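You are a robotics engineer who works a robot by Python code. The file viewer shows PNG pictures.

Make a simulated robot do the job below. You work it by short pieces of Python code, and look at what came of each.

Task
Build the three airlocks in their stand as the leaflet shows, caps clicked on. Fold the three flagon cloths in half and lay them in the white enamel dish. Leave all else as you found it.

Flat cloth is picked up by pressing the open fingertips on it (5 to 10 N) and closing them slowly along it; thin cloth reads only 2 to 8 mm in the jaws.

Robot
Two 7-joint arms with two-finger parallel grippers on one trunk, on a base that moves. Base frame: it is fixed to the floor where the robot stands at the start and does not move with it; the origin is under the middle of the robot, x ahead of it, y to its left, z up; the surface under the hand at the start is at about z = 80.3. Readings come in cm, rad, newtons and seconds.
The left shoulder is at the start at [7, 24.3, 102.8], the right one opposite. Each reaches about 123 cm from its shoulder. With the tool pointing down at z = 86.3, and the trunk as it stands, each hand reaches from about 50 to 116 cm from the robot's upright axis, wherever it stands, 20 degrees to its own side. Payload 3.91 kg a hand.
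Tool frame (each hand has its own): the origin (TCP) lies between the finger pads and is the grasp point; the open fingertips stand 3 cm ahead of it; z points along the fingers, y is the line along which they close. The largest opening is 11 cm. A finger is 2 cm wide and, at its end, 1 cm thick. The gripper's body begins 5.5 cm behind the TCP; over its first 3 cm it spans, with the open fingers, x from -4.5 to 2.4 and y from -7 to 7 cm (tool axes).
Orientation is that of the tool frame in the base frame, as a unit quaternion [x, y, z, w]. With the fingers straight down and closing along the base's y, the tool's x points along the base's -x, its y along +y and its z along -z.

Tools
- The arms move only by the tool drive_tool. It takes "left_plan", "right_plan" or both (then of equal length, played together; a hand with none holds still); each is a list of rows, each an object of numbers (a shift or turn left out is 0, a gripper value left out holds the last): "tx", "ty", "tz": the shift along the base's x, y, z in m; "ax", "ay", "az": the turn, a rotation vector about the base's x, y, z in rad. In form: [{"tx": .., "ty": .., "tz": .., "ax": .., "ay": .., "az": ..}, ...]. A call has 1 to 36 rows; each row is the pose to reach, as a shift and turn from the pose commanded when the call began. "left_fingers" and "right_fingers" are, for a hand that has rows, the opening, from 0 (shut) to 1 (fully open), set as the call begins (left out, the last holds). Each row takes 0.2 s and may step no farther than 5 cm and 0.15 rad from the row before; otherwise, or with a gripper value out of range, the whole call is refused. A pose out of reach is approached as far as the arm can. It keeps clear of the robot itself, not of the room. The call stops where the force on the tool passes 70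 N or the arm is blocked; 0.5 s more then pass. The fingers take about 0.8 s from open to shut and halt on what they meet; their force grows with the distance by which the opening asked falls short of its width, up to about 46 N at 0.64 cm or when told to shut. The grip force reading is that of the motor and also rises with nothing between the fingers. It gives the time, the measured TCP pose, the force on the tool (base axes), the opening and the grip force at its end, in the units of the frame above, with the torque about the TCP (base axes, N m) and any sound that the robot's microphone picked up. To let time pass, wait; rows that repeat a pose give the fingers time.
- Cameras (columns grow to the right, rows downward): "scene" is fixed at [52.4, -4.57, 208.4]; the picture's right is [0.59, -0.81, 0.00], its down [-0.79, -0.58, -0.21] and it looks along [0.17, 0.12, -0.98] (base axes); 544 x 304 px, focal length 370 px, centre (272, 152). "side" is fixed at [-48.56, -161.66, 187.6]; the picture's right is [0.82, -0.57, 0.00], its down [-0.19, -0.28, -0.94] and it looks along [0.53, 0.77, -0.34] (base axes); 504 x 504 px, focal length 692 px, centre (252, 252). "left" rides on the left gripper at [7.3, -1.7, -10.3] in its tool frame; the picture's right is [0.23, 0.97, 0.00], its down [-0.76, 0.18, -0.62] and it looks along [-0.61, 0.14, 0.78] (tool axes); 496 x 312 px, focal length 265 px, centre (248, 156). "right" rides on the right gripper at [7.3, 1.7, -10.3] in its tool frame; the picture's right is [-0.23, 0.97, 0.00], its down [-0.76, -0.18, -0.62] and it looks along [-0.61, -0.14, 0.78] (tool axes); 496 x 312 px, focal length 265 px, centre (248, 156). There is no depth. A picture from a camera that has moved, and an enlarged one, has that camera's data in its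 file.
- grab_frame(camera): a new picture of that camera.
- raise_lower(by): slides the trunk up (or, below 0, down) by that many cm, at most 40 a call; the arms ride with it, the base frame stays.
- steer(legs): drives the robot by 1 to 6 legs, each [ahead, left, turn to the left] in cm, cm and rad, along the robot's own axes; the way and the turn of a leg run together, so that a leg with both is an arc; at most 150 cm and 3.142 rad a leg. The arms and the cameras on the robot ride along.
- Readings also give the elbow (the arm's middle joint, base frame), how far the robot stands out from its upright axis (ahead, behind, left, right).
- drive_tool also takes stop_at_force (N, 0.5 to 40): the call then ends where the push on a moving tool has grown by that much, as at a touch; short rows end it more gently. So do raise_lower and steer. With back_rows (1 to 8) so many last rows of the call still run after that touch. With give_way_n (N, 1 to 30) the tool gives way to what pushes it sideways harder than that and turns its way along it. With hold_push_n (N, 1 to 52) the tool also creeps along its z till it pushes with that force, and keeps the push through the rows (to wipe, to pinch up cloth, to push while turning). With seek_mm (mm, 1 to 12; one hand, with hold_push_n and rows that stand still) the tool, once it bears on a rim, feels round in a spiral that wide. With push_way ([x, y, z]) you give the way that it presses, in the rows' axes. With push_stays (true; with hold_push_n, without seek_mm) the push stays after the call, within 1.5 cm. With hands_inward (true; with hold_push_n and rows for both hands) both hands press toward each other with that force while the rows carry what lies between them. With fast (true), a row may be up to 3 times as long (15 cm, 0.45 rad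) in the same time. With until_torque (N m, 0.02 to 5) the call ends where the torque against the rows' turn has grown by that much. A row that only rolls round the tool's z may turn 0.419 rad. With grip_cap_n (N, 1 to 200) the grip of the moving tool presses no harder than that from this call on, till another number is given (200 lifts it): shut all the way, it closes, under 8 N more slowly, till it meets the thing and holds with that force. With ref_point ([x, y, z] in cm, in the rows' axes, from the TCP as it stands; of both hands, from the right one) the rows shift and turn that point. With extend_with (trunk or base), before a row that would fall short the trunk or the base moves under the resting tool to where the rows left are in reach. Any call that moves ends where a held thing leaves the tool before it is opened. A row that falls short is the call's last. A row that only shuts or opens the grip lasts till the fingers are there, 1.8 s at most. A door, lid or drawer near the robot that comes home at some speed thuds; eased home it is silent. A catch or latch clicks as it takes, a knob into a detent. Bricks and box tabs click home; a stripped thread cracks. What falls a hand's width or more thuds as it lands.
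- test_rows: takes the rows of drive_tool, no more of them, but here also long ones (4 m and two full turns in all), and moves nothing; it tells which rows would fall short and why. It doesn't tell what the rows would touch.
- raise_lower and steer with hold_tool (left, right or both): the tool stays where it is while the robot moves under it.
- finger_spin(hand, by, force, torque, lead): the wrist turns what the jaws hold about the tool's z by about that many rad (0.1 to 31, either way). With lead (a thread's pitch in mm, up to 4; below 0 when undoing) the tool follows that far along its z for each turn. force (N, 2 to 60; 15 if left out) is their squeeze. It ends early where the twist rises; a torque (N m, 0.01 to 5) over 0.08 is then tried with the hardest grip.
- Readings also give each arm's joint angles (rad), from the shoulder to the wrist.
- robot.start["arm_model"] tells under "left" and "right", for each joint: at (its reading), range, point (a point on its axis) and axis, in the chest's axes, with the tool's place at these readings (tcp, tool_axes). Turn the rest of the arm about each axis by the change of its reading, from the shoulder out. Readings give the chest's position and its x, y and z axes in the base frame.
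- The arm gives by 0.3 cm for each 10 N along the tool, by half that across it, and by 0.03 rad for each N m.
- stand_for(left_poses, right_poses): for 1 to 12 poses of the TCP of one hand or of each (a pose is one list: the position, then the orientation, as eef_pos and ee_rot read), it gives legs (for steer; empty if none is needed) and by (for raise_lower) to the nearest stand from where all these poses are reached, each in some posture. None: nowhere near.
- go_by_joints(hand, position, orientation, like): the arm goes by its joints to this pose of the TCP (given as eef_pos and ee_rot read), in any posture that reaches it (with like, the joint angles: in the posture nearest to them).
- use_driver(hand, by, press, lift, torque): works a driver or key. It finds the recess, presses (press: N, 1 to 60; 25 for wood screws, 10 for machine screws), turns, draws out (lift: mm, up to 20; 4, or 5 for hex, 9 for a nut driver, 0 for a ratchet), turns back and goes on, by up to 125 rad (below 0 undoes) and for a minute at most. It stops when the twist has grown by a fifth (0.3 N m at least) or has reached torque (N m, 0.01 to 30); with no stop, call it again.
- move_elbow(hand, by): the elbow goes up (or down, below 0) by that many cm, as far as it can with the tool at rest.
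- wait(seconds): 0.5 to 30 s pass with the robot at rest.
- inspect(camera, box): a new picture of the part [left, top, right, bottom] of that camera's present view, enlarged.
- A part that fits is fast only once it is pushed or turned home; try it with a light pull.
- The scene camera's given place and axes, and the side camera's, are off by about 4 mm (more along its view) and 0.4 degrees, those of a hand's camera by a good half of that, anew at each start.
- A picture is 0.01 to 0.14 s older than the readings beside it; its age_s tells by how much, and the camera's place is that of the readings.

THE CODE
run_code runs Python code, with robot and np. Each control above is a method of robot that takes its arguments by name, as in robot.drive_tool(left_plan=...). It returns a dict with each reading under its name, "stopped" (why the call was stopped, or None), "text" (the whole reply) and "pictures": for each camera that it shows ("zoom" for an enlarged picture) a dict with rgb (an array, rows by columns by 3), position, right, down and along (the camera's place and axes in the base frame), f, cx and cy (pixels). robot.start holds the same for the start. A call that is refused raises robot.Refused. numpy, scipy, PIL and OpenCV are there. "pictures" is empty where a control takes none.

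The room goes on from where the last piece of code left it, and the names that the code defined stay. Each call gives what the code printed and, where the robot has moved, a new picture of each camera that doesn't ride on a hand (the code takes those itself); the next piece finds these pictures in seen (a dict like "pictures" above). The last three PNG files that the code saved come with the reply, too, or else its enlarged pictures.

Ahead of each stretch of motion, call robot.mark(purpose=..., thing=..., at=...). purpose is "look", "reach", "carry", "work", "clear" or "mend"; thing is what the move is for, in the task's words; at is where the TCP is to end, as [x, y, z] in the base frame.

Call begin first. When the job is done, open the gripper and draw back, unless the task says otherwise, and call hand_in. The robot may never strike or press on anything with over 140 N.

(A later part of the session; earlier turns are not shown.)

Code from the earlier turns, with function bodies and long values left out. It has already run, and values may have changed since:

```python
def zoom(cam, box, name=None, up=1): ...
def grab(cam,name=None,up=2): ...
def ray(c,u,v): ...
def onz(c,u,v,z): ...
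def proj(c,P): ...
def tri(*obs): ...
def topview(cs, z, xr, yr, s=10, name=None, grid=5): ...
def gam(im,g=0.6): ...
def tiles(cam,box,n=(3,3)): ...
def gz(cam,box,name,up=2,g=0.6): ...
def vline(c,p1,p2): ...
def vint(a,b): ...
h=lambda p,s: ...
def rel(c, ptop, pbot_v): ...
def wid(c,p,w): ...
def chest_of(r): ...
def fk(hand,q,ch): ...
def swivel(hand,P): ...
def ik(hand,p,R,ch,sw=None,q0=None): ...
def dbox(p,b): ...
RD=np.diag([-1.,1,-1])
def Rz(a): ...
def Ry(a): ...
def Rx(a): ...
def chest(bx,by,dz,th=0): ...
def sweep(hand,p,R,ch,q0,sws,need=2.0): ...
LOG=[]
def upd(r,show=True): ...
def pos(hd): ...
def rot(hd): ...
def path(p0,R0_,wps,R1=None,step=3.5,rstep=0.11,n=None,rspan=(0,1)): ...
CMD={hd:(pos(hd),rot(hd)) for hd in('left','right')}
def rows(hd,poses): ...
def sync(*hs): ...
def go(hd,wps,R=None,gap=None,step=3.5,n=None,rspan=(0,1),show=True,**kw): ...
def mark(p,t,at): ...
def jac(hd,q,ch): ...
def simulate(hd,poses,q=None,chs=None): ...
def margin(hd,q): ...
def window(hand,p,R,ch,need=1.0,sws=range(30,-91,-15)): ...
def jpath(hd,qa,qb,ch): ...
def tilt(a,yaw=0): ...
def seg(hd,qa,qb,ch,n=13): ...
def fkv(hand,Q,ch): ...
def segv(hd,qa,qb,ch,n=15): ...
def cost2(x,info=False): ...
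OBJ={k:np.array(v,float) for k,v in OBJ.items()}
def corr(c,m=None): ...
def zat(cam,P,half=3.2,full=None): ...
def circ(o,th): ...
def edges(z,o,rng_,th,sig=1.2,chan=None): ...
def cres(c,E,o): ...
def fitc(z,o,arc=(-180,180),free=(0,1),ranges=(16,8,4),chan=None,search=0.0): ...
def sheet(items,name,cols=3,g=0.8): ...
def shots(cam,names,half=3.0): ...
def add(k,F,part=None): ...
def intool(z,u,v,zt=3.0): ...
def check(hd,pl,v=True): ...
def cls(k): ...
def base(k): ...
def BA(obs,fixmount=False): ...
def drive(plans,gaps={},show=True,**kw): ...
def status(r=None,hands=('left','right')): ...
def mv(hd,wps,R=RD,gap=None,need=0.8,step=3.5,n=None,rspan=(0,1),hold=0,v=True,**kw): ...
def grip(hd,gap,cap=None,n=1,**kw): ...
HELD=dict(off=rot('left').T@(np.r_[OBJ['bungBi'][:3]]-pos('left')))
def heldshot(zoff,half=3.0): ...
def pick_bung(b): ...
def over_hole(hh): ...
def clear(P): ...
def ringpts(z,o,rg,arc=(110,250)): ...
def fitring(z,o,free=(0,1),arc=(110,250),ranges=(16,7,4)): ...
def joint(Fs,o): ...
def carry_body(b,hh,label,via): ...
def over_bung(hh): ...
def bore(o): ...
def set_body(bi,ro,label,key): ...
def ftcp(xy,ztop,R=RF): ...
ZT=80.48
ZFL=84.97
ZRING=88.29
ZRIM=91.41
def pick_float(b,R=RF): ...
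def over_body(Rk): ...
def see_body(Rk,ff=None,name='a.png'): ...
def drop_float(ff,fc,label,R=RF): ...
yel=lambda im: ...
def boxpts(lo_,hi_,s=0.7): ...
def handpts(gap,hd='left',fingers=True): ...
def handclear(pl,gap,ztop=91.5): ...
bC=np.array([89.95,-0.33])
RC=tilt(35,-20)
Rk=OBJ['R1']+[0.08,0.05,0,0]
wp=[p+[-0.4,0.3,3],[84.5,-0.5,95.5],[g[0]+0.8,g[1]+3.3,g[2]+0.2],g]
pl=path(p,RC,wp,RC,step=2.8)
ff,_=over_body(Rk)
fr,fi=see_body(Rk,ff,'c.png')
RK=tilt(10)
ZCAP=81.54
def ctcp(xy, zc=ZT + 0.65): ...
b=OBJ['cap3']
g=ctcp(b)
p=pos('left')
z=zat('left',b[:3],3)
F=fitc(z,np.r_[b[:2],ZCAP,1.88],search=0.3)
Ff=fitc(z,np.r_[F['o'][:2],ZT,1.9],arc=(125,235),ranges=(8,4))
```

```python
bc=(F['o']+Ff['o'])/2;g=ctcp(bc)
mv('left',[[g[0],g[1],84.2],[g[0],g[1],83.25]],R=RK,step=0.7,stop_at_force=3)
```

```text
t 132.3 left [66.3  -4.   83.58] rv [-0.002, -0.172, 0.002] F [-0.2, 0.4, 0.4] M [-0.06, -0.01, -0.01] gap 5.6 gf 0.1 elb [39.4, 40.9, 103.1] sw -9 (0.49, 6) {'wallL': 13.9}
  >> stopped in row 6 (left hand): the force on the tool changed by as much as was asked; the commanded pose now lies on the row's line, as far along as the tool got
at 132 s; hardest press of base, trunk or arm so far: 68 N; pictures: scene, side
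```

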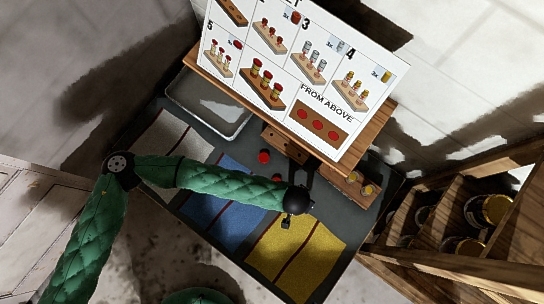

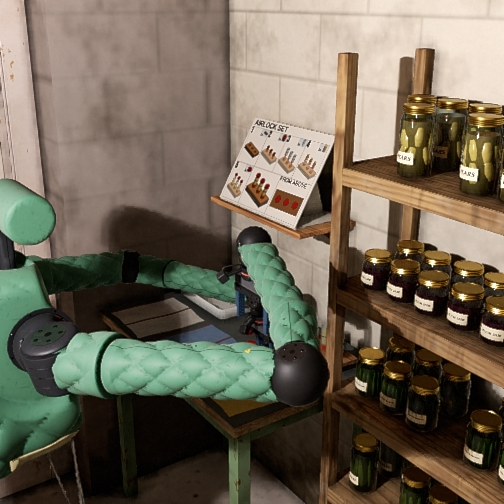

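```python
def grip_cap(bc,force=25):
    p=pos('left');drive({'left':[(np.array([p[0],p[1],83.68]),RK)]},{'left':0},grip_cap_n=force)
    HELD['cap']=rot('left').T@(np.r_[bc[:2],ZT]-pos('left'));HELD['cap'][1]=0.03;HELD['ax']=rot('left').T@np.array([0,0,1.]);print(HELD['cap'])
def cap_tcp(xy,zb): return np.r_[xy[:2],zb]-RK@HELD['cap']
red=lambda im:im[...,0]-im[...,1]
def over_cap(Rk,name='a.png'):
    bot=pos('left')+rot('left')@HELD['cap']
    z=zat('left',bot-[0,0,1.0],3.5)
    Ft=fitc(z,np.r_[bot+[0,0,1.06],1.88],arc=(-60,60),ranges=(8,4),chan=red)
    Ff=fitc(z,np.r_[bot,1.9],arc=(125,235),ranges=(8,4),chan=red);print('cap top far',Ft['o'][:3]-bot-[0,0,1.06],Ft['n'],'cap foot',Ff['o'],Ff['o'][:3]-bot,Ff['n'])
    Fr=fitring(z,Rk,arc=(100,260),ranges=(14,5));print('ring',Fr['o'],Fr['n'])
    Fi=fitc(z,np.r_[Fr['o'][:2],ZRIM,1.44],arc=(150,220),ranges=(4,3));print('inner rim',Fi['o'],Fi['n'])
    sheet([('cap',z,[Ft,Ff,Fr,Fi])],name);return Ff['o'],Fr['o'],Fi['o']
grip_cap(bc)
Rk=np.array([80.82,-21.14,ZRING,1.6]);g=cap_tcp(Rk,ZRIM+0.95);p=pos('left');print(g)
mark('carry','first cap onto its airlock',g-[0,0,1.7])
mv('left',[p+[0.1,-0.2,3],[71,-15,93.5],[g[0]-3.6,g[1]+0.5,g[2]],g],R=RK,step=3)
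cf,cr,ci=over_cap(Rk)
```

```text
t 133.7 left [66.21 -4.03 83.67] rv [0.0, -0.18, 0.002] F [1.1, 0.0, 1.7] M [0.02, -0.04, -0.01] gap 3.67 gf 21.9 elb [39.4, 40.9, 103.1] sw -9 (0.49, 6) {'wallL': 13.9}
[0.11 0.03 3.22]
[ 80.36 -21.17  95.55]
t 136.5 left [ 80.39 -21.17  95.49] rv [0.002, -0.176, 0.0] F [-0.4, 0.0, -0.1] M [0.0, -0.04, 0.0] gap 3.67 gf 22.4 elb [45.1, 18.5, 111.1] sw -10 (0.45, 6) {'shelf': 1.4}
cap top far [0.05 0.   0.  ] 84 cap foot [ 80.88 -21.17  92.3    1.9 ] [ 0.03 -0.04  0.  ] 90
ring [ 80.79 -21.09  88.29   1.6 ] 63
inner rim [ 80.74 -21.1   91.41   1.44] 90
at 136 s; hardest press of base, trunk or arm so far: 68 N; pictures: scene, side, a.png
```

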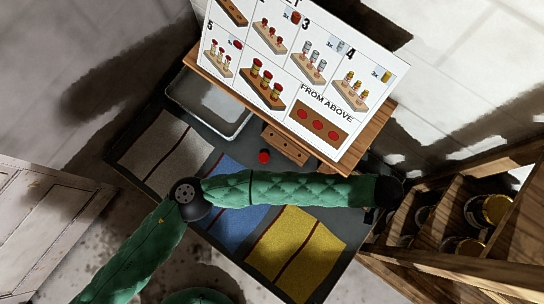

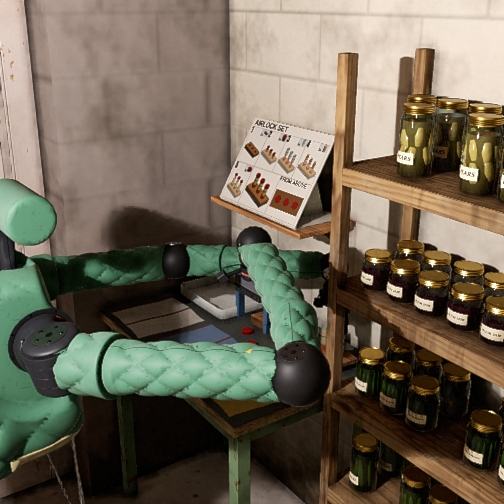

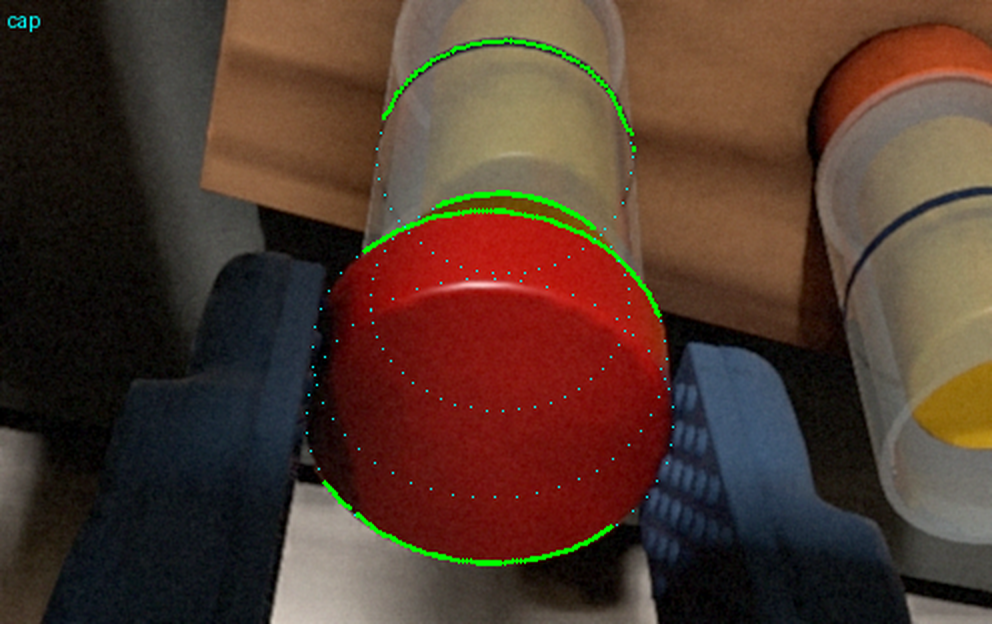

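```python
def set_cap(cf,cc):
    p=pos('left');d=np.r_[cc[:2]-cf[:2],0];zc=p[2]-(cf[2]-ZRIM);print('corr',d,'rim contact at',zc)
    mv('left',[p+d+[0,0,-0.3],np.r_[(p+d)[:2],zc-1.2]],R=RK,step=0.45,stop_at_force=4,need=0)
    print('cap foot below rim by',round(zc-pos('left')[2],2));return zc
mark('work','press first cap on',pos('left')-[0,0,1.8])
zc=set_cap(cf,(cr+ci)/2)
z=heldshot(-3.5,3.2);sheet([('on',z,[np.r_[pos('left')+rot('left')@HELD['cap'],1.9],cr])],'a.png')
```

```text
corr [-0.12  0.07  0.  ] rim contact at 94.6017970574944
t 138.2 left [ 80.27 -21.06  93.89] rv [0.004, -0.172, 0.0] F [-0.1, -0.3, 1.1] M [-0.03, -0.03, -0.01] gap 3.67 gf 21.8 elb [45.1, 18.6, 110.1] sw -10 (0.45, 6) {'shelf': 2.7}
  >> stopped in row 6 (left hand): the force on the tool changed by as much as was asked; the commanded pose now lies on the row's line, as far along as the tool got
cap foot below rim by 0.71
at 138 s; hardest press of base, trunk or arm so far: 68 N; pictures: scene, side, a.png
```

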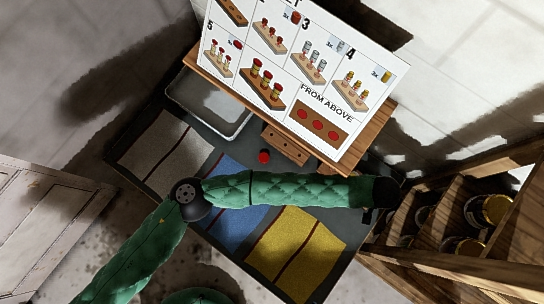

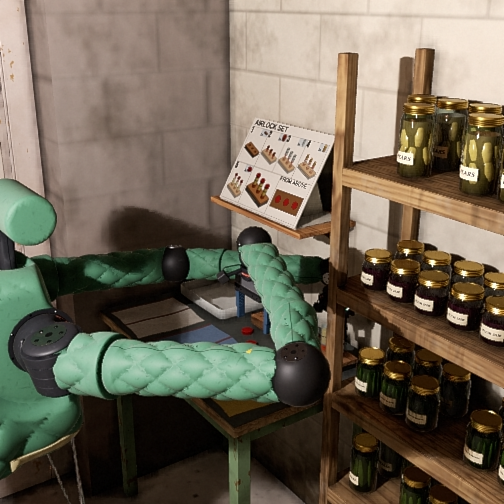

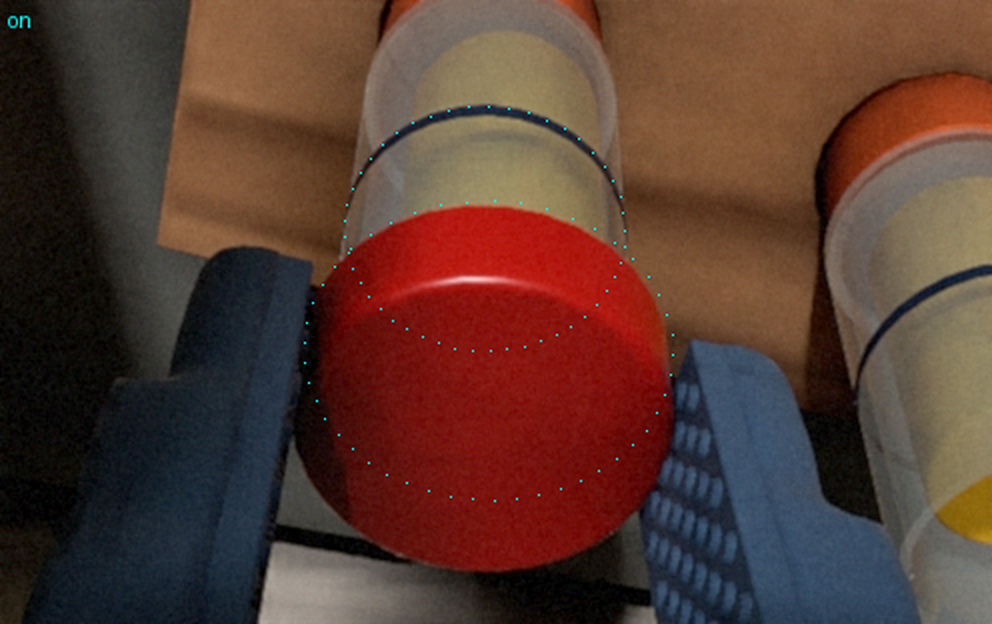

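```python
p=pos('left');R=rot('left')
r=drive({'left':[(p+[0,0,-d],R) for d in(0.3,0.6,0.9,1.2)]},stop_at_force=28)
z=heldshot(-3.5,3.2);sheet([('on',z,[np.r_[pos('left')+rot('left')@HELD['cap'],1.9],cr])],'a.png')
```

```text
t 139.4 left [ 80.26 -21.14  93.44] rv [0.002, -0.176, 0.0] F [-1.0, 0.2, 16.3] M [0.04, -0.13, 0.01] gap 3.69 gf 23.1 elb [45.0, 18.4, 109.7] sw -10 (0.45, 2) {'shelf': 3.1}
at 139 s; hardest press of base, trunk or arm so far: 68 N; pictures: scene, side, a.png
```

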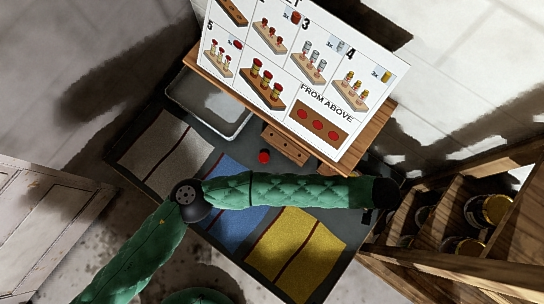

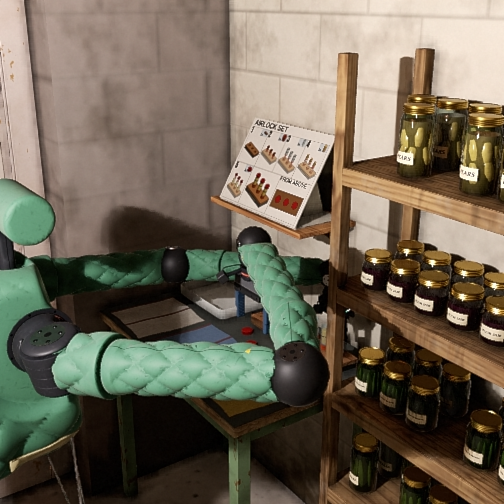

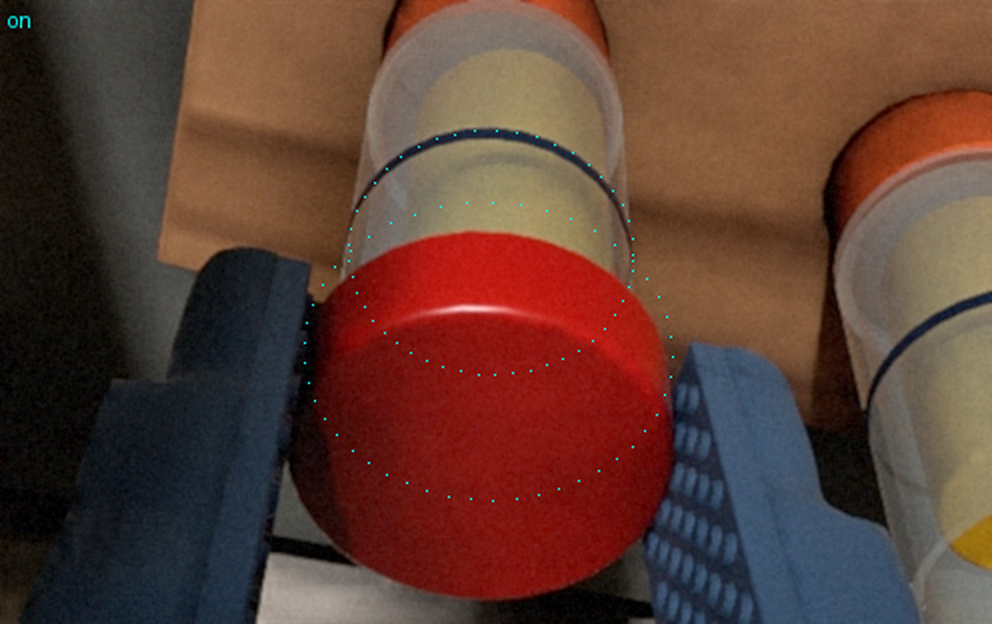

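```python
for l in LOG[-2:]: print([x for x in l['text'].split('\n') if not x.startswith(('left_','right_','chest','trunk','robot x','stands'))])
def cap_height(z,xy):
    Fr=fitring(z,np.r_[xy[:2],ZRING,1.6],arc=(110,250),ranges=(12,5))
    Ff=fitc(z,np.r_[Fr['o'][:2],90.6,1.88],arc=(130,230),free=(1,2),ranges=(20,8,4),chan=red)
    Ft=fitc(z,np.r_[Fr['o'][:2],91.7,1.87],arc=(-50,50),free=(1,2),ranges=(20,8,4),chan=red)
    print('ring',Fr['o'],'cap foot',Ff['o'],Ff['n'],'cap top',Ft['o'],Ft['n']);return [Fr,Ff,Ft]
sheet([('cap',z,cap_height(z,cr))],'a.png')
```

```text
['time_s: 138.2', "left joints allow a turn about the tool's z of: [3.84, -2.094]", 'hardest press of base, trunk or arm so far: 68 N', 'stops so far: 1', "stopped in row 6 (left hand): the force on the tool changed by as much as was asked; the commanded pose now lies on the row's line, as far along as the tool got"]
['time_s: 139.4', "left joints allow a turn about the tool's z of: [3.84, -2.094]", 'hardest press of base, trunk or arm so far: 68 N', 'stops so far: 1']
ring [ 80.82 -21.14  88.29   1.6 ] cap foot [ 80.82 -21.13  90.55   1.88] 90 cap top [ 80.82 -21.12  91.71   1.87] 89
at 139 s; hardest press of base, trunk or arm so far: 68 N; pictures: a.png
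```

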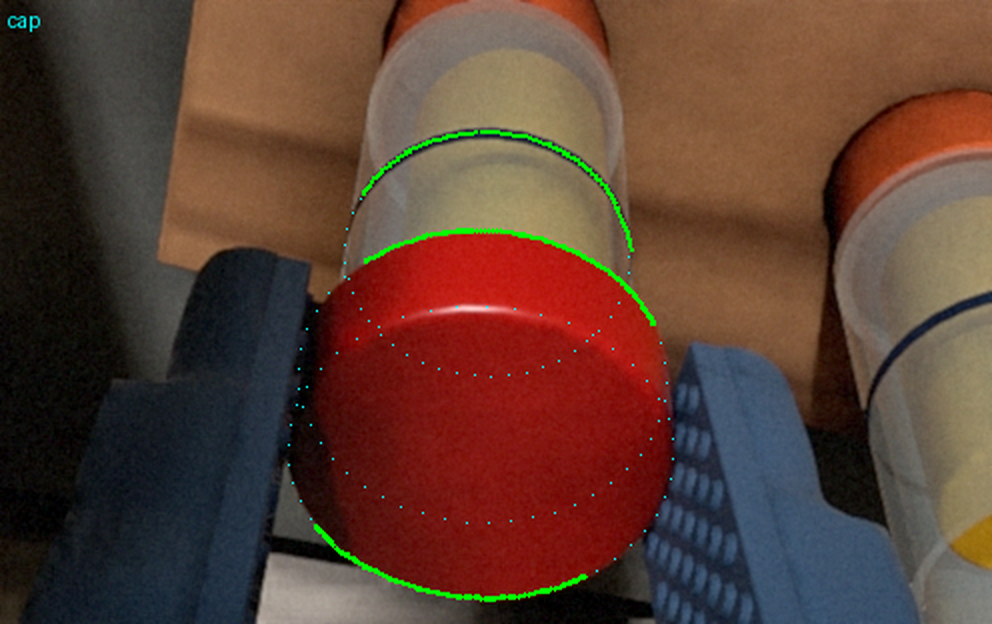

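```python
cc=np.array([80.82,-21.13])
p=pos('left');drive({'left':[(p+[0,0,0.7],rot('left'))]},show=False)
grip('left',4.5,show=False)
mark('work','press first cap till it clicks',[cc[0],cc[1],94.6])
p=pos('left')
mv('left',[p+[0.1,0,1.5],[cc[0],cc[1]-0.03,95.25]],R=RD,step=1.2,need=0.5)
grip('left',0,cap=15)
def press(depth,force=40):
    p=pos('left');R=rot('left');n=int(np.ceil(depth/0.35))
    r=drive({'left':[(p+[0,0,-depth*(i+1)/n],R) for i in range(n)]},stop_at_force=force);return r
r=press(1.9)
```

```text
t 142.0 left [ 80.87 -21.15  95.14] rv [-0.004, 0.002, -0.002] F [-0.5, 0.3, 0.0] M [-0.03, -0.06, 0.0] gap 4.46 gf 0.0 elb [45.0, 15.2, 110.7] sw -13 (0.34, 6) {'shelf': 1.1}
t 145.7 left [ 80.84 -21.18  95.07] rv [-0.002, 0.004, -0.002] F [-0.2, 0.2, -0.2] M [-0.03, -0.01, 0.0] gap 0.0 gf 0.0 elb [44.9, 15.0, 110.6] sw -13 (0.34, 6) {'shelf': 1.2}
t 147.1 left [ 80.74 -21.19  94.68] rv [-0.006, -0.002, -0.004] F [-0.1, 0.4, 31.6] M [0.05, -0.01, 0.0] gap 0.0 gf 0.0 elb [44.9, 14.8, 110.2] sw -14 (0.35, 6) {'shelf': 1.6}
  >> heard: snap
at 147 s; hardest press of base, trunk or arm so far: 68 N; pictures: scene, side
```

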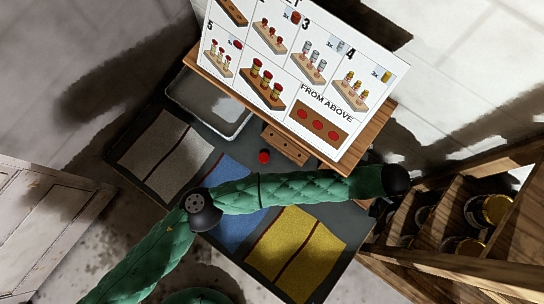

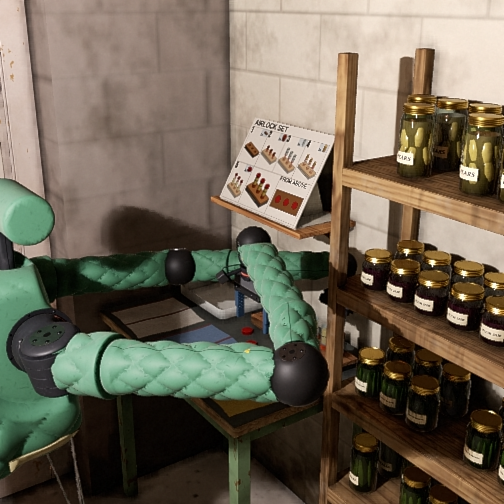

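```python
z=zat('left',np.r_[cc,90.3],3.5);sheet([('snapped',z,[])],'a.png')
def unload_base(F):  # commanded pose lies deeper than the measured one while pressing
    CMD['left']=(pos('left')-[0,0,F*0.047],rot('left'))
unload_base(31.6);p=pos('left')
b=OBJ['cap2'];g=ctcp(b)
mark('reach','second cap',g)
mv('left',[p+[0,0,0.7],p+[-3,0.3,0.8]],R=RD,step=1.6,need=0.3,v=False)
z=zat('left',np.r_[cc,90.3],3.5);sheet([('after',z,cap_height(z,cc))],'b.png')
mv('left',[[71,-10,92.5],g+[0,0,2.4]],R=RK,gap=5.6,step=3.2,need=0.3)
def see_cap(b):
    z=zat('left',b[:3],3);F=fitc(z,np.r_[b[:2],ZCAP,1.88],search=0.3)
    Ff=fitc(z,np.r_[F['o'][:2],ZT,1.9],arc=(125,235),ranges=(8,4));print(F['o'],F['n'],Ff['o'],Ff['n']);sheet([('cap',z,[F,Ff])],'c.png');return (F['o']+Ff['o'])/2
bc=see_cap(b)
```

```text
ring [ 80.87 -21.11  88.29   1.6 ] cap foot [ 80.87 -21.1   90.49   1.88] 25 cap top [ 80.87 -21.01  91.76   1.87] 13
t 152.1 left [65.47  4.74 86.11] rv [0.006, -0.176, 0.006] F [-0.6, -0.1, 0.5] M [0.01, -0.07, 0.01] gap 5.6 gf 0.2 elb [35.8, 47.8, 103.6] sw -10 (0.46, 6) {'wallL': 6.9}
[66.14  4.75 81.54  1.88] 82 [66.1   4.73 80.48  1.9 ] 90
at 152 s; hardest press of base, trunk or arm so far: 68 N; pictures: scene, side, a.png, b.png, c.png
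```

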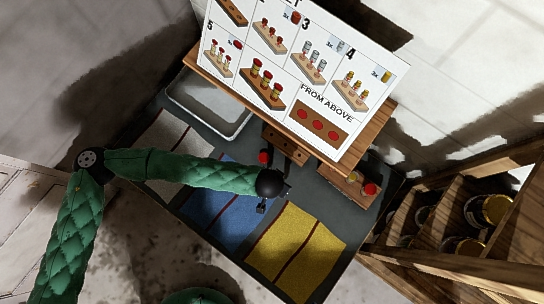

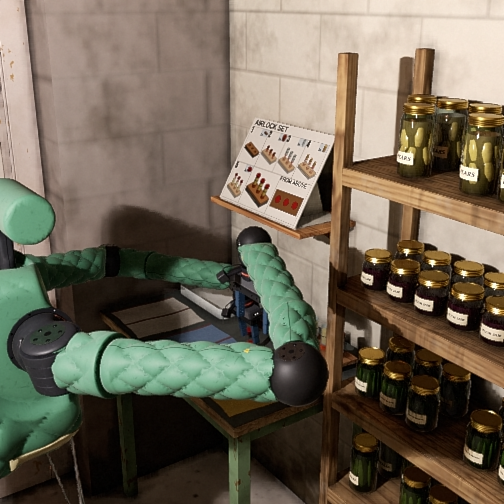

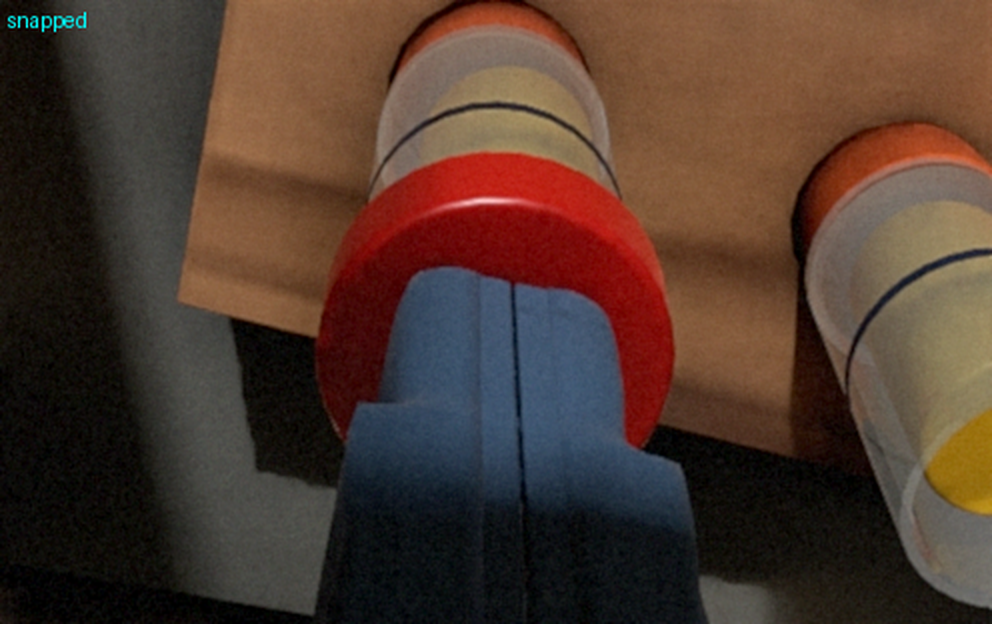

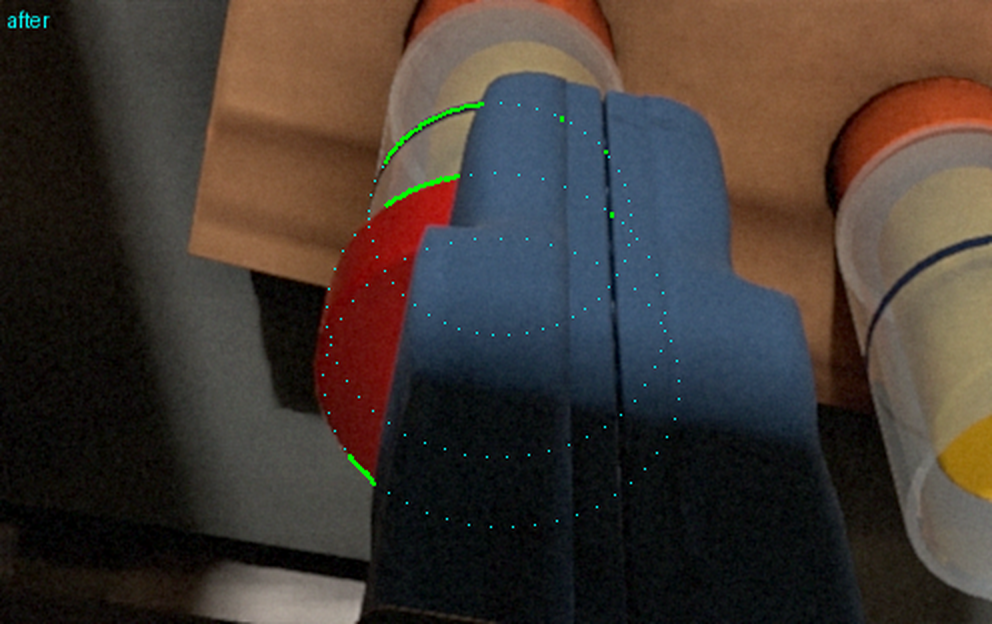

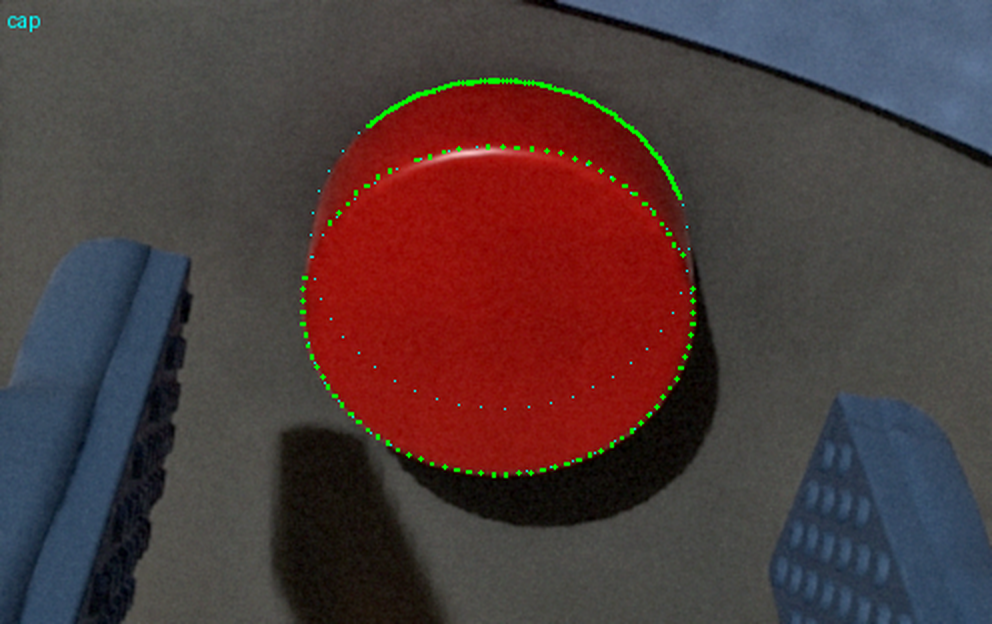

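```python
RK=tilt(20)
def pick_cap(bc):
    g=ctcp(bc);mv('left',[[g[0],g[1],83.72]],R=RK,step=1.2)
    grip('left',0,cap=16)
    HELD['cap']=rot('left').T@(np.r_[bc[:2],ZT]-pos('left'));HELD['cap'][1]=0.0;print(HELD['cap'])
def over_cap(Rk,name='a.png'):
    bot=pos('left')+rot('left')@HELD['cap']
    z=zat('left',bot-[0,0,1.5],3.7)
    Ft=fitc(z,np.r_[bot+[0,0,1.06],1.88],arc=(-60,60),ranges=(8,4),chan=red)
    Ff=fitc(z,np.r_[bot,1.9],arc=(125,235),ranges=(8,4),chan=red);print('cap top far',Ft['o'][:3]-bot-[0,0,1.06],Ft['n'],'cap foot',Ff['o'],Ff['o'][:3]-bot,Ff['n'])
    Fr=fitring(z,Rk,arc=(100,260),ranges=(14,5));print('ring',Fr['o'],Fr['n'])
    Fi=fitc(z,np.r_[Fr['o'][:2],ZRIM,1.44],arc=(150,220),ranges=(4,3));print('inner rim',Fi['o'],Fi['n'])
    sheet([('cap',z,[Ft,Ff,Fr,Fi])],name);return Ff['o'],Fr['o'],Fi['o']
pick_cap(bc)
Rk=np.array([81.3,-14.58,ZRING,1.6]);g=cap_tcp(Rk,ZRIM+0.8);p=pos('left');print(g)
mark('carry','second cap onto its airlock',g-[0,0,1.6])
mv('left',[p+[0.1,-0.2,3],[71,-7,93],[g[0]-3.8,g[1]+0.8,g[2]],g],R=RK,step=3)
cf,cr,ci=over_cap(Rk)
```

```text
t 153.1 left [65.21  4.67 83.72] rv [0.0, -0.346, 0.0] F [-0.3, 0.0, -0.3] M [0.0, -0.05, 0.0] gap 5.6 gf 0.1 elb [34.5, 49.1, 102.1] sw -9 (0.56, 6) {'wallL': 5.6}
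t 155.3 left [65.2   4.66 83.81] rv [-0.004, -0.348, 0.0] F [0.8, -2.7, 4.2] M [-0.03, -0.06, -0.02] gap 3.71 gf 13.2 elb [34.5, 49.1, 102.0] sw -9 (0.56, 6) {'wallL': 5.6}
[0.27 0.   3.44]
[ 80.38 -14.58  95.54]
t 159.0 left [ 80.39 -14.59  95.45] rv [0.004, -0.348, 0.0] F [-0.2, 0.3, -0.4] M [-0.03, -0.03, -0.02] gap 3.71 gf 13.0 elb [44.5, 26.7, 109.3] sw -11 (0.51, 6) {'shelf': 1.3}
cap top far [0.   0.04 0.  ] 63 cap foot [ 81.29 -14.59  92.12   1.9 ] [-0.02 -0.01  0.  ] 90
ring [ 81.28 -14.61  88.29   1.6 ] 58
inner rim [ 81.25 -14.62  91.41   1.44] 85
at 159 s; hardest press of base, trunk or arm so far: 68 N; pictures: scene, side, a.png
```

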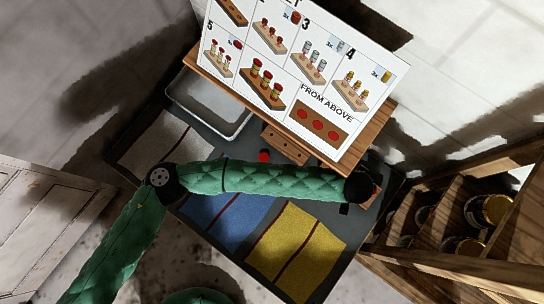

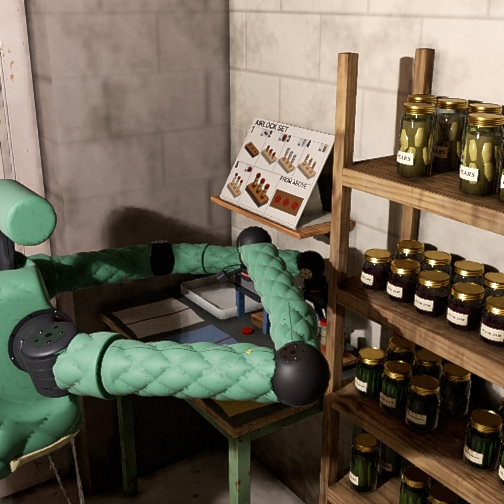

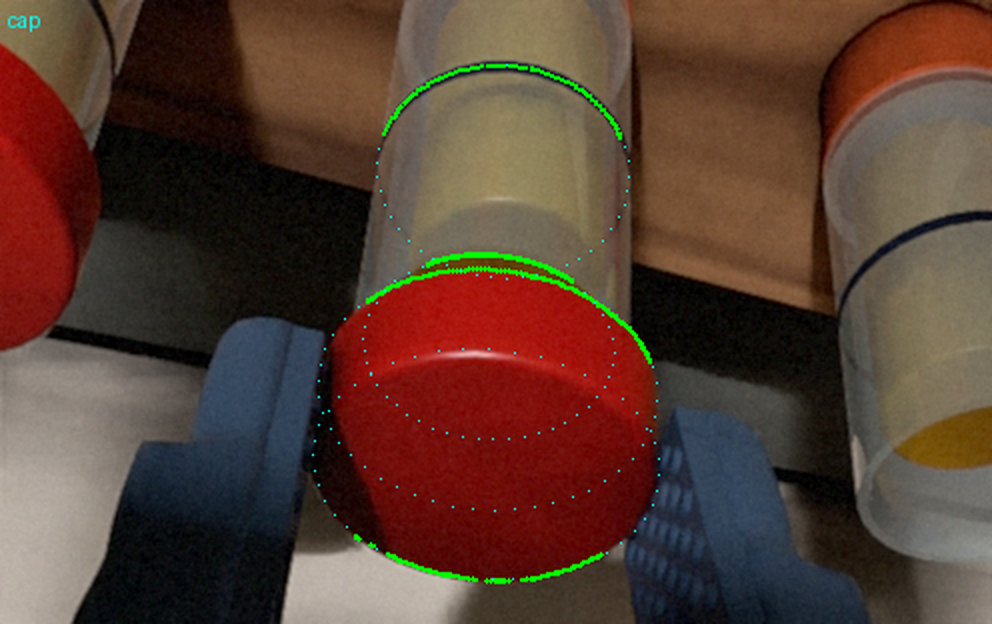

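```python
def finish_cap(cf,cr,ci,label):
    cc=(cr+ci)/2
    zc=set_cap(cf,cc);assert zc-pos('left')[2]>0.55
    grip('left',4.5,show=False)
    mark('work','press '+label+' till it clicks',[cc[0]-0.13,cc[1],94.8]);p=pos('left')
    mv('left',[[cc[0]-0.1,cc[1],95.25]],R=RK,step=1.2,need=0.5)
    grip('left',0,cap=200,show=False)
    r=press(1.95);z=zat('left',np.r_[cc[:2],90.3],3.5);sheet([('pressed',z,[])],'a.png');return r
r=finish_cap(cf,cr,ci,'second cap')
```

```text
corr [-0.02 -0.03  0.  ] rim contact at 94.73963413531135
t 160.7 left [ 80.36 -14.55  94.04] rv [-0.002, -0.352, 0.0] F [-0.5, 0.0, 0.5] M [-0.04, -0.03, -0.01] gap 3.71 gf 12.2 elb [44.4, 26.9, 108.4] sw -11 (0.52, 6) {'shelf': 2.7}
  >> stopped in row 6 (left hand): the force on the tool changed by as much as was asked; the commanded pose now lies on the row's line, as far along as the tool got
cap foot below rim by 0.7
t 162.1 left [ 81.2  -14.56  95.28] rv [0.0, -0.35, 0.0] F [-0.2, 0.1, 0.1] M [-0.02, -0.01, -0.01] gap 4.5 gf 0.0 elb [44.5, 26.3, 109.0] sw -11 (0.52, 6) {'shelf': 1.5}
t 164.5 left [ 81.09 -14.63  94.82] rv [-0.002, -0.358, 0.0] F [0.7, -0.6, 31.7] M [-0.06, -0.11, -0.01] gap 0.0 gf 30.9 elb [44.5, 26.1, 108.5] sw -12 (0.52, 6) {'shelf': 2.1}
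  >> heard: snap
at 164 s; hardest press of base, trunk or arm so far: 68 N; pictures: scene, side, a.png
```

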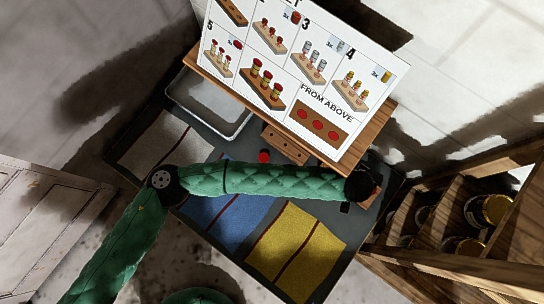

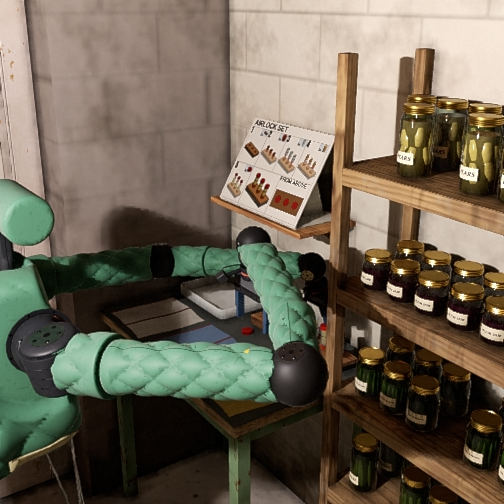

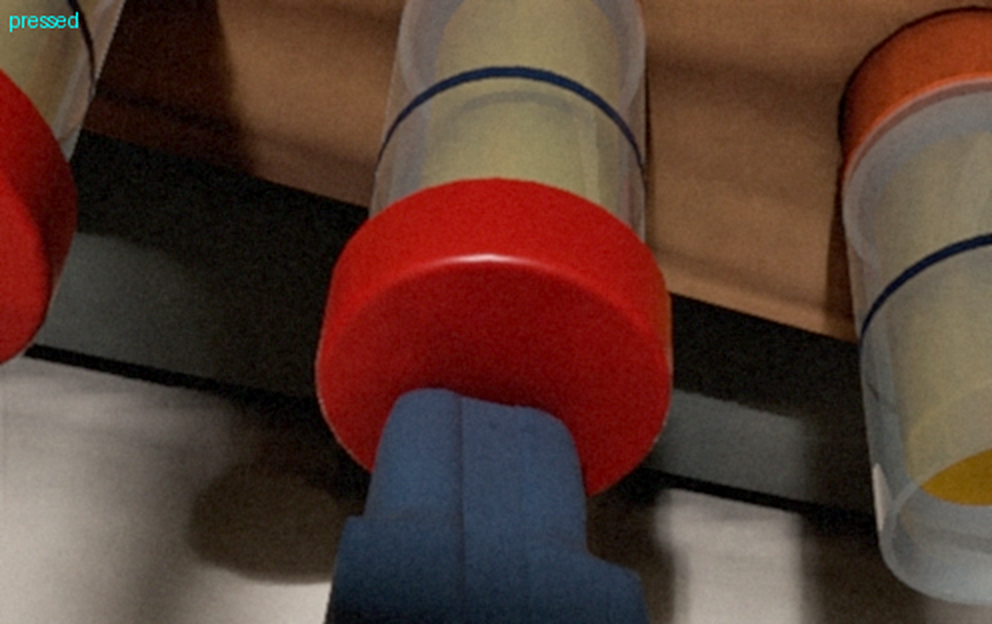

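```python
unload_base(31.7);p=pos('left');b=OBJ['cap1']+[0.1,0.03,0,0]
for yw in(0,20,35):
    R=tilt(20,yw);g=np.r_[b[:2],ZT+0.65]-2.65*R[:,2]
    pl=path(*CMD['left'],[p+[0,0,0.6],p+[-3.5,0.6,0.6],[73,0,92],g+[0,0,2.4]],R,step=3,rspan=(0.25,1));check('left',pl);print(yw,simulate('left',pl)[-1][3]['wallL'],handclear(pl[2:]+[(g,R)],5.6,91.75))
```

```text
sim: worst wallL 1.4 end sw -8 elb [ 31.41  53.42 103.8 ] margin (0.48, 6)
0 1.4 {'wall': 14.7, 'rackB': 3.2, 'stand': 5.8, 'R1': 1.8, 'R2': 1.7, 'R3': 2.1}
sim: worst shelf 2.1 end sw -9 elb [ 33.03  51.25 103.4 ] margin (0.45, 6)
20 3.5 {'wall': 14.6, 'rackB': 2.2, 'stand': 5.6, 'R1': 1.8, 'R2': 1.6, 'R3': 2.1}
sim: worst shelf 2.1 end sw -10 elb [ 34.3   49.35 102.96] margin (0.38, 6)
35 5.4 {'wall': 14.6, 'rackB': 1.5, 'stand': 5.5, 'R1': 1.8, 'R2': 1.6, 'R3': 2.1}
at 164 s; hardest press of base, trunk or arm so far: 68 N; pictures: none, as the robot has not moved
```

```python
RK=tilt(20,25);g=ctcp(b)
mark('reach','third cap',g)
mv('left',[p+[0,0,0.6],p+[-3.5,0.6,0.6],[73,0,92],g+[0,0,2.4]],R=RK,gap=5.6,step=3,rspan=(0.25,1))
def azi(z,o): return np.degrees(np.arctan2(*(corr(z)['position'][:2]-o[:2])[::-1]))
z=zat('left',b[:3],3);a=azi(z,b);F=fitc(z,np.r_[b[:2],ZCAP,1.88],search=0.3)
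Ff=fitc(z,np.r_[F['o'][:2],ZT,1.9],arc=(a-55,a+55),ranges=(8,4));print(F['o'],F['n'],Ff['o'],Ff['n']);sheet([('cap',z,[F,Ff])],'c.png');bc=(F['o']+Ff['o'])/2
assert np.linalg.norm(bc[:2]-b[:2])<0.3
pick_cap(bc)
def over_cap(Rk,name='a.png'):
    bot=pos('left')+rot('left')@HELD['cap']
    z=zat('left',bot-[0,0,1.5],3.7);a=azi(z,bot)
    Ft=fitc(z,np.r_[bot+[0,0,1.06],1.88],arc=(a+130,a+230),ranges=(8,4),chan=red)
    Ff=fitc(z,np.r_[bot,1.9],arc=(a-55,a+55),ranges=(8,4),chan=red);print('cap top far',Ft['o'][:3]-bot-[0,0,1.06],Ft['n'],'cap foot',Ff['o'],Ff['o'][:3]-bot,Ff['n'])
    Fr=fitring(z,Rk,arc=(a-80,a+80),ranges=(14,5));print('ring',Fr['o'],Fr['n'])
    Fi=fitc(z,np.r_[Fr['o'][:2],ZRIM,1.44],arc=(a-30,a+30),ranges=(4,3));print('inner rim',Fi['o'],Fi['n'])
    sheet([('cap',z,[Ft,Ff,Fr,Fi])],name);return Ff['o'],Fr['o'],Fi['o']
Rk=np.array([81.74,-8.1,ZRING,1.6]);g=cap_tcp(Rk,ZRIM+0.7);p=pos('left');print(g)
wp=[p+[0.0,-0.2,3.4],[72.5,3,93],[g[0]-3.6,g[1]+1.6,g[2]],g];print(handclear(path(p,RK,wp,RK,step=3),3.8,91.75))
mark('carry','third cap onto its airlock',g-[0,0,1.5])
mv('left',wp,R=RK,step=3)
cf,cr,ci=over_cap(Rk)
```

```text
t 167.9 left [69.79 13.09 86.02] rv [0.071, -0.34, 0.426] F [-0.2, -0.4, -0.3] M [0.06, -0.03, 0.01] gap 5.56 gf 0.1 elb [33.6, 51.0, 103.6] sw -9 (0.45, 6) {'wallL': 3.6}
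[70.58 13.45 81.54  1.88] 88 [70.54 13.42 80.48  1.9 ] 90
t 168.8 left [69.76 13.01 83.69] rv [0.075, -0.338, 0.435] F [-0.1, 0.2, 0.1] M [-0.03, -0.01, -0.02] gap 5.56 gf 0.1 elb [33.4, 50.8, 102.4] sw -9 (0.47, 6) {'wallL': 3.9}
t 170.7 left [69.81 13.03 83.67] rv [0.073, -0.338, 0.435] F [-0.3, 0.0, -0.1] M [0.0, -0.04, -0.01] gap 3.71 gf 12.8 elb [33.4, 50.8, 102.4] sw -9 (0.47, 6) {'wallL': 3.9}
[0.27 0.   3.29]
[80.95 -8.47 95.29]
{'wall': 8.8, 'rackB': 2.4, 'stand': 7.4, 'R1': 0.6, 'R2': 2.1, 'R3': 8.0}
t 173.7 left [80.92 -8.58 95.29] rv [0.085, -0.346, 0.434] F [-0.4, -0.1, 0.0] M [0.01, -0.05, -0.01] gap 3.71 gf 12.5 elb [44.1, 28.7, 108.8] sw -12 (0.37, 6) {'shelf': 1.2}
cap top far [0.08 0.01 0.  ] 83 cap foot [81.71 -8.18 92.11  1.9 ] [0. 0. 0.] 90
ring [81.74 -8.03 88.29  1.6 ] 64
inner rim [81.72 -8.03 91.41  1.44] 90
at 174 s; hardest press of base, trunk or arm so far: 68 N; pictures: scene, side, c.png, a.png
```

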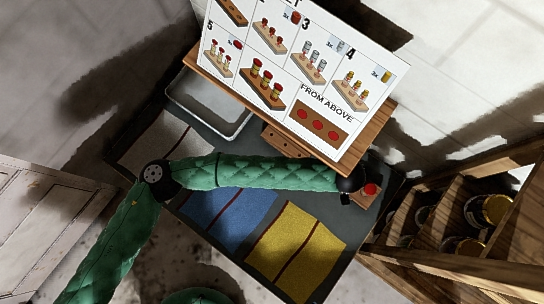

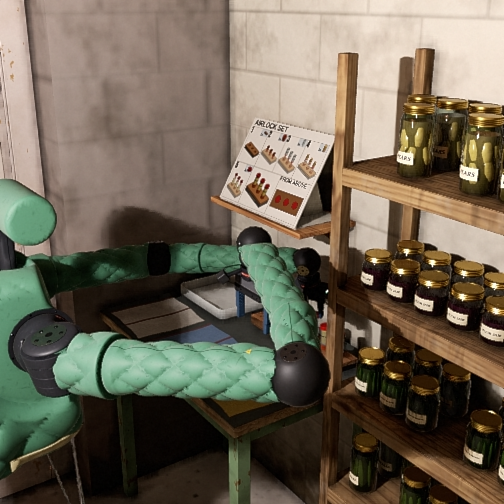

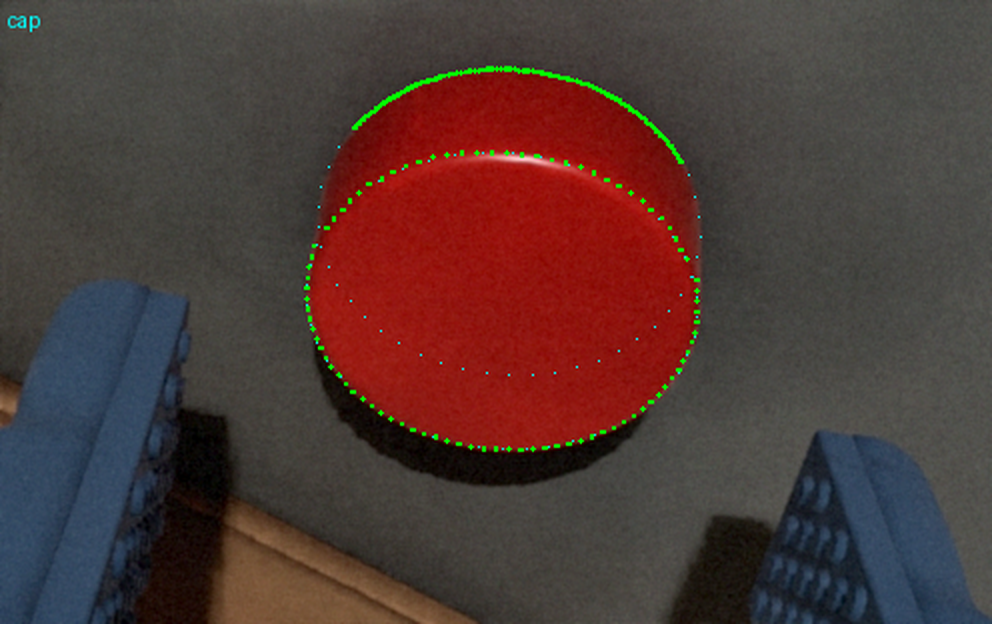

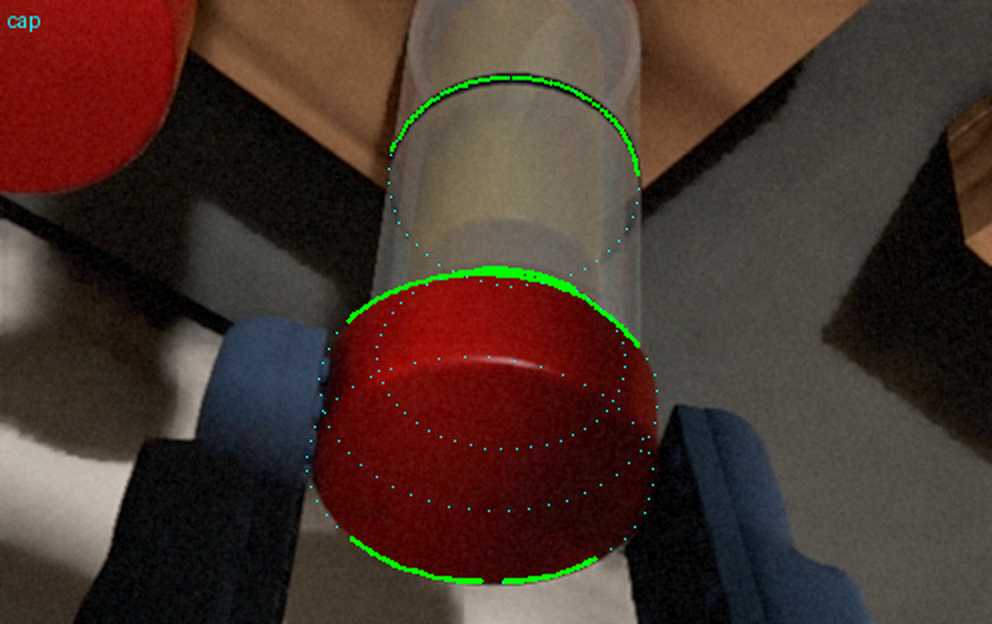

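```python
r=finish_cap(cf,cr,ci,'third cap')
```

```text
corr [0.02 0.15 0.  ] rim contact at 94.59049555194741
t 175.5 left [80.95 -8.35 93.89] rv [0.077, -0.342, 0.436] F [-0.8, 0.1, -0.5] M [0.0, -0.11, -0.01] gap 3.71 gf 12.7 elb [43.9, 29.0, 107.8] sw -12 (0.38, 6) {'shelf': 2.6}
  >> stopped in row 6 (left hand): the force on the tool changed by as much as was asked; the commanded pose now lies on the row's line, as far along as the tool got
cap foot below rim by 0.7
t 177.2 left [81.61 -8.04 95.34] rv [0.077, -0.34, 0.433] F [-0.5, 0.0, -0.3] M [0.01, -0.07, -0.02] gap 4.52 gf 0.0 elb [44.1, 28.8, 108.5] sw -12 (0.37, 6) {'shelf': 1.1}
t 179.6 left [81.52 -8.09 94.83] rv [0.067, -0.35, 0.425] F [1.8, 0.8, 29.2] M [0.06, -0.13, 0.0] gap 0.0 gf 35.5 elb [44.0, 28.8, 107.9] sw -13 (0.39, 6) {'shelf': 1.7}
  >> heard: snap
at 180 s; hardest press of base, trunk or arm so far: 68 N; pictures: scene, side, a.png
```

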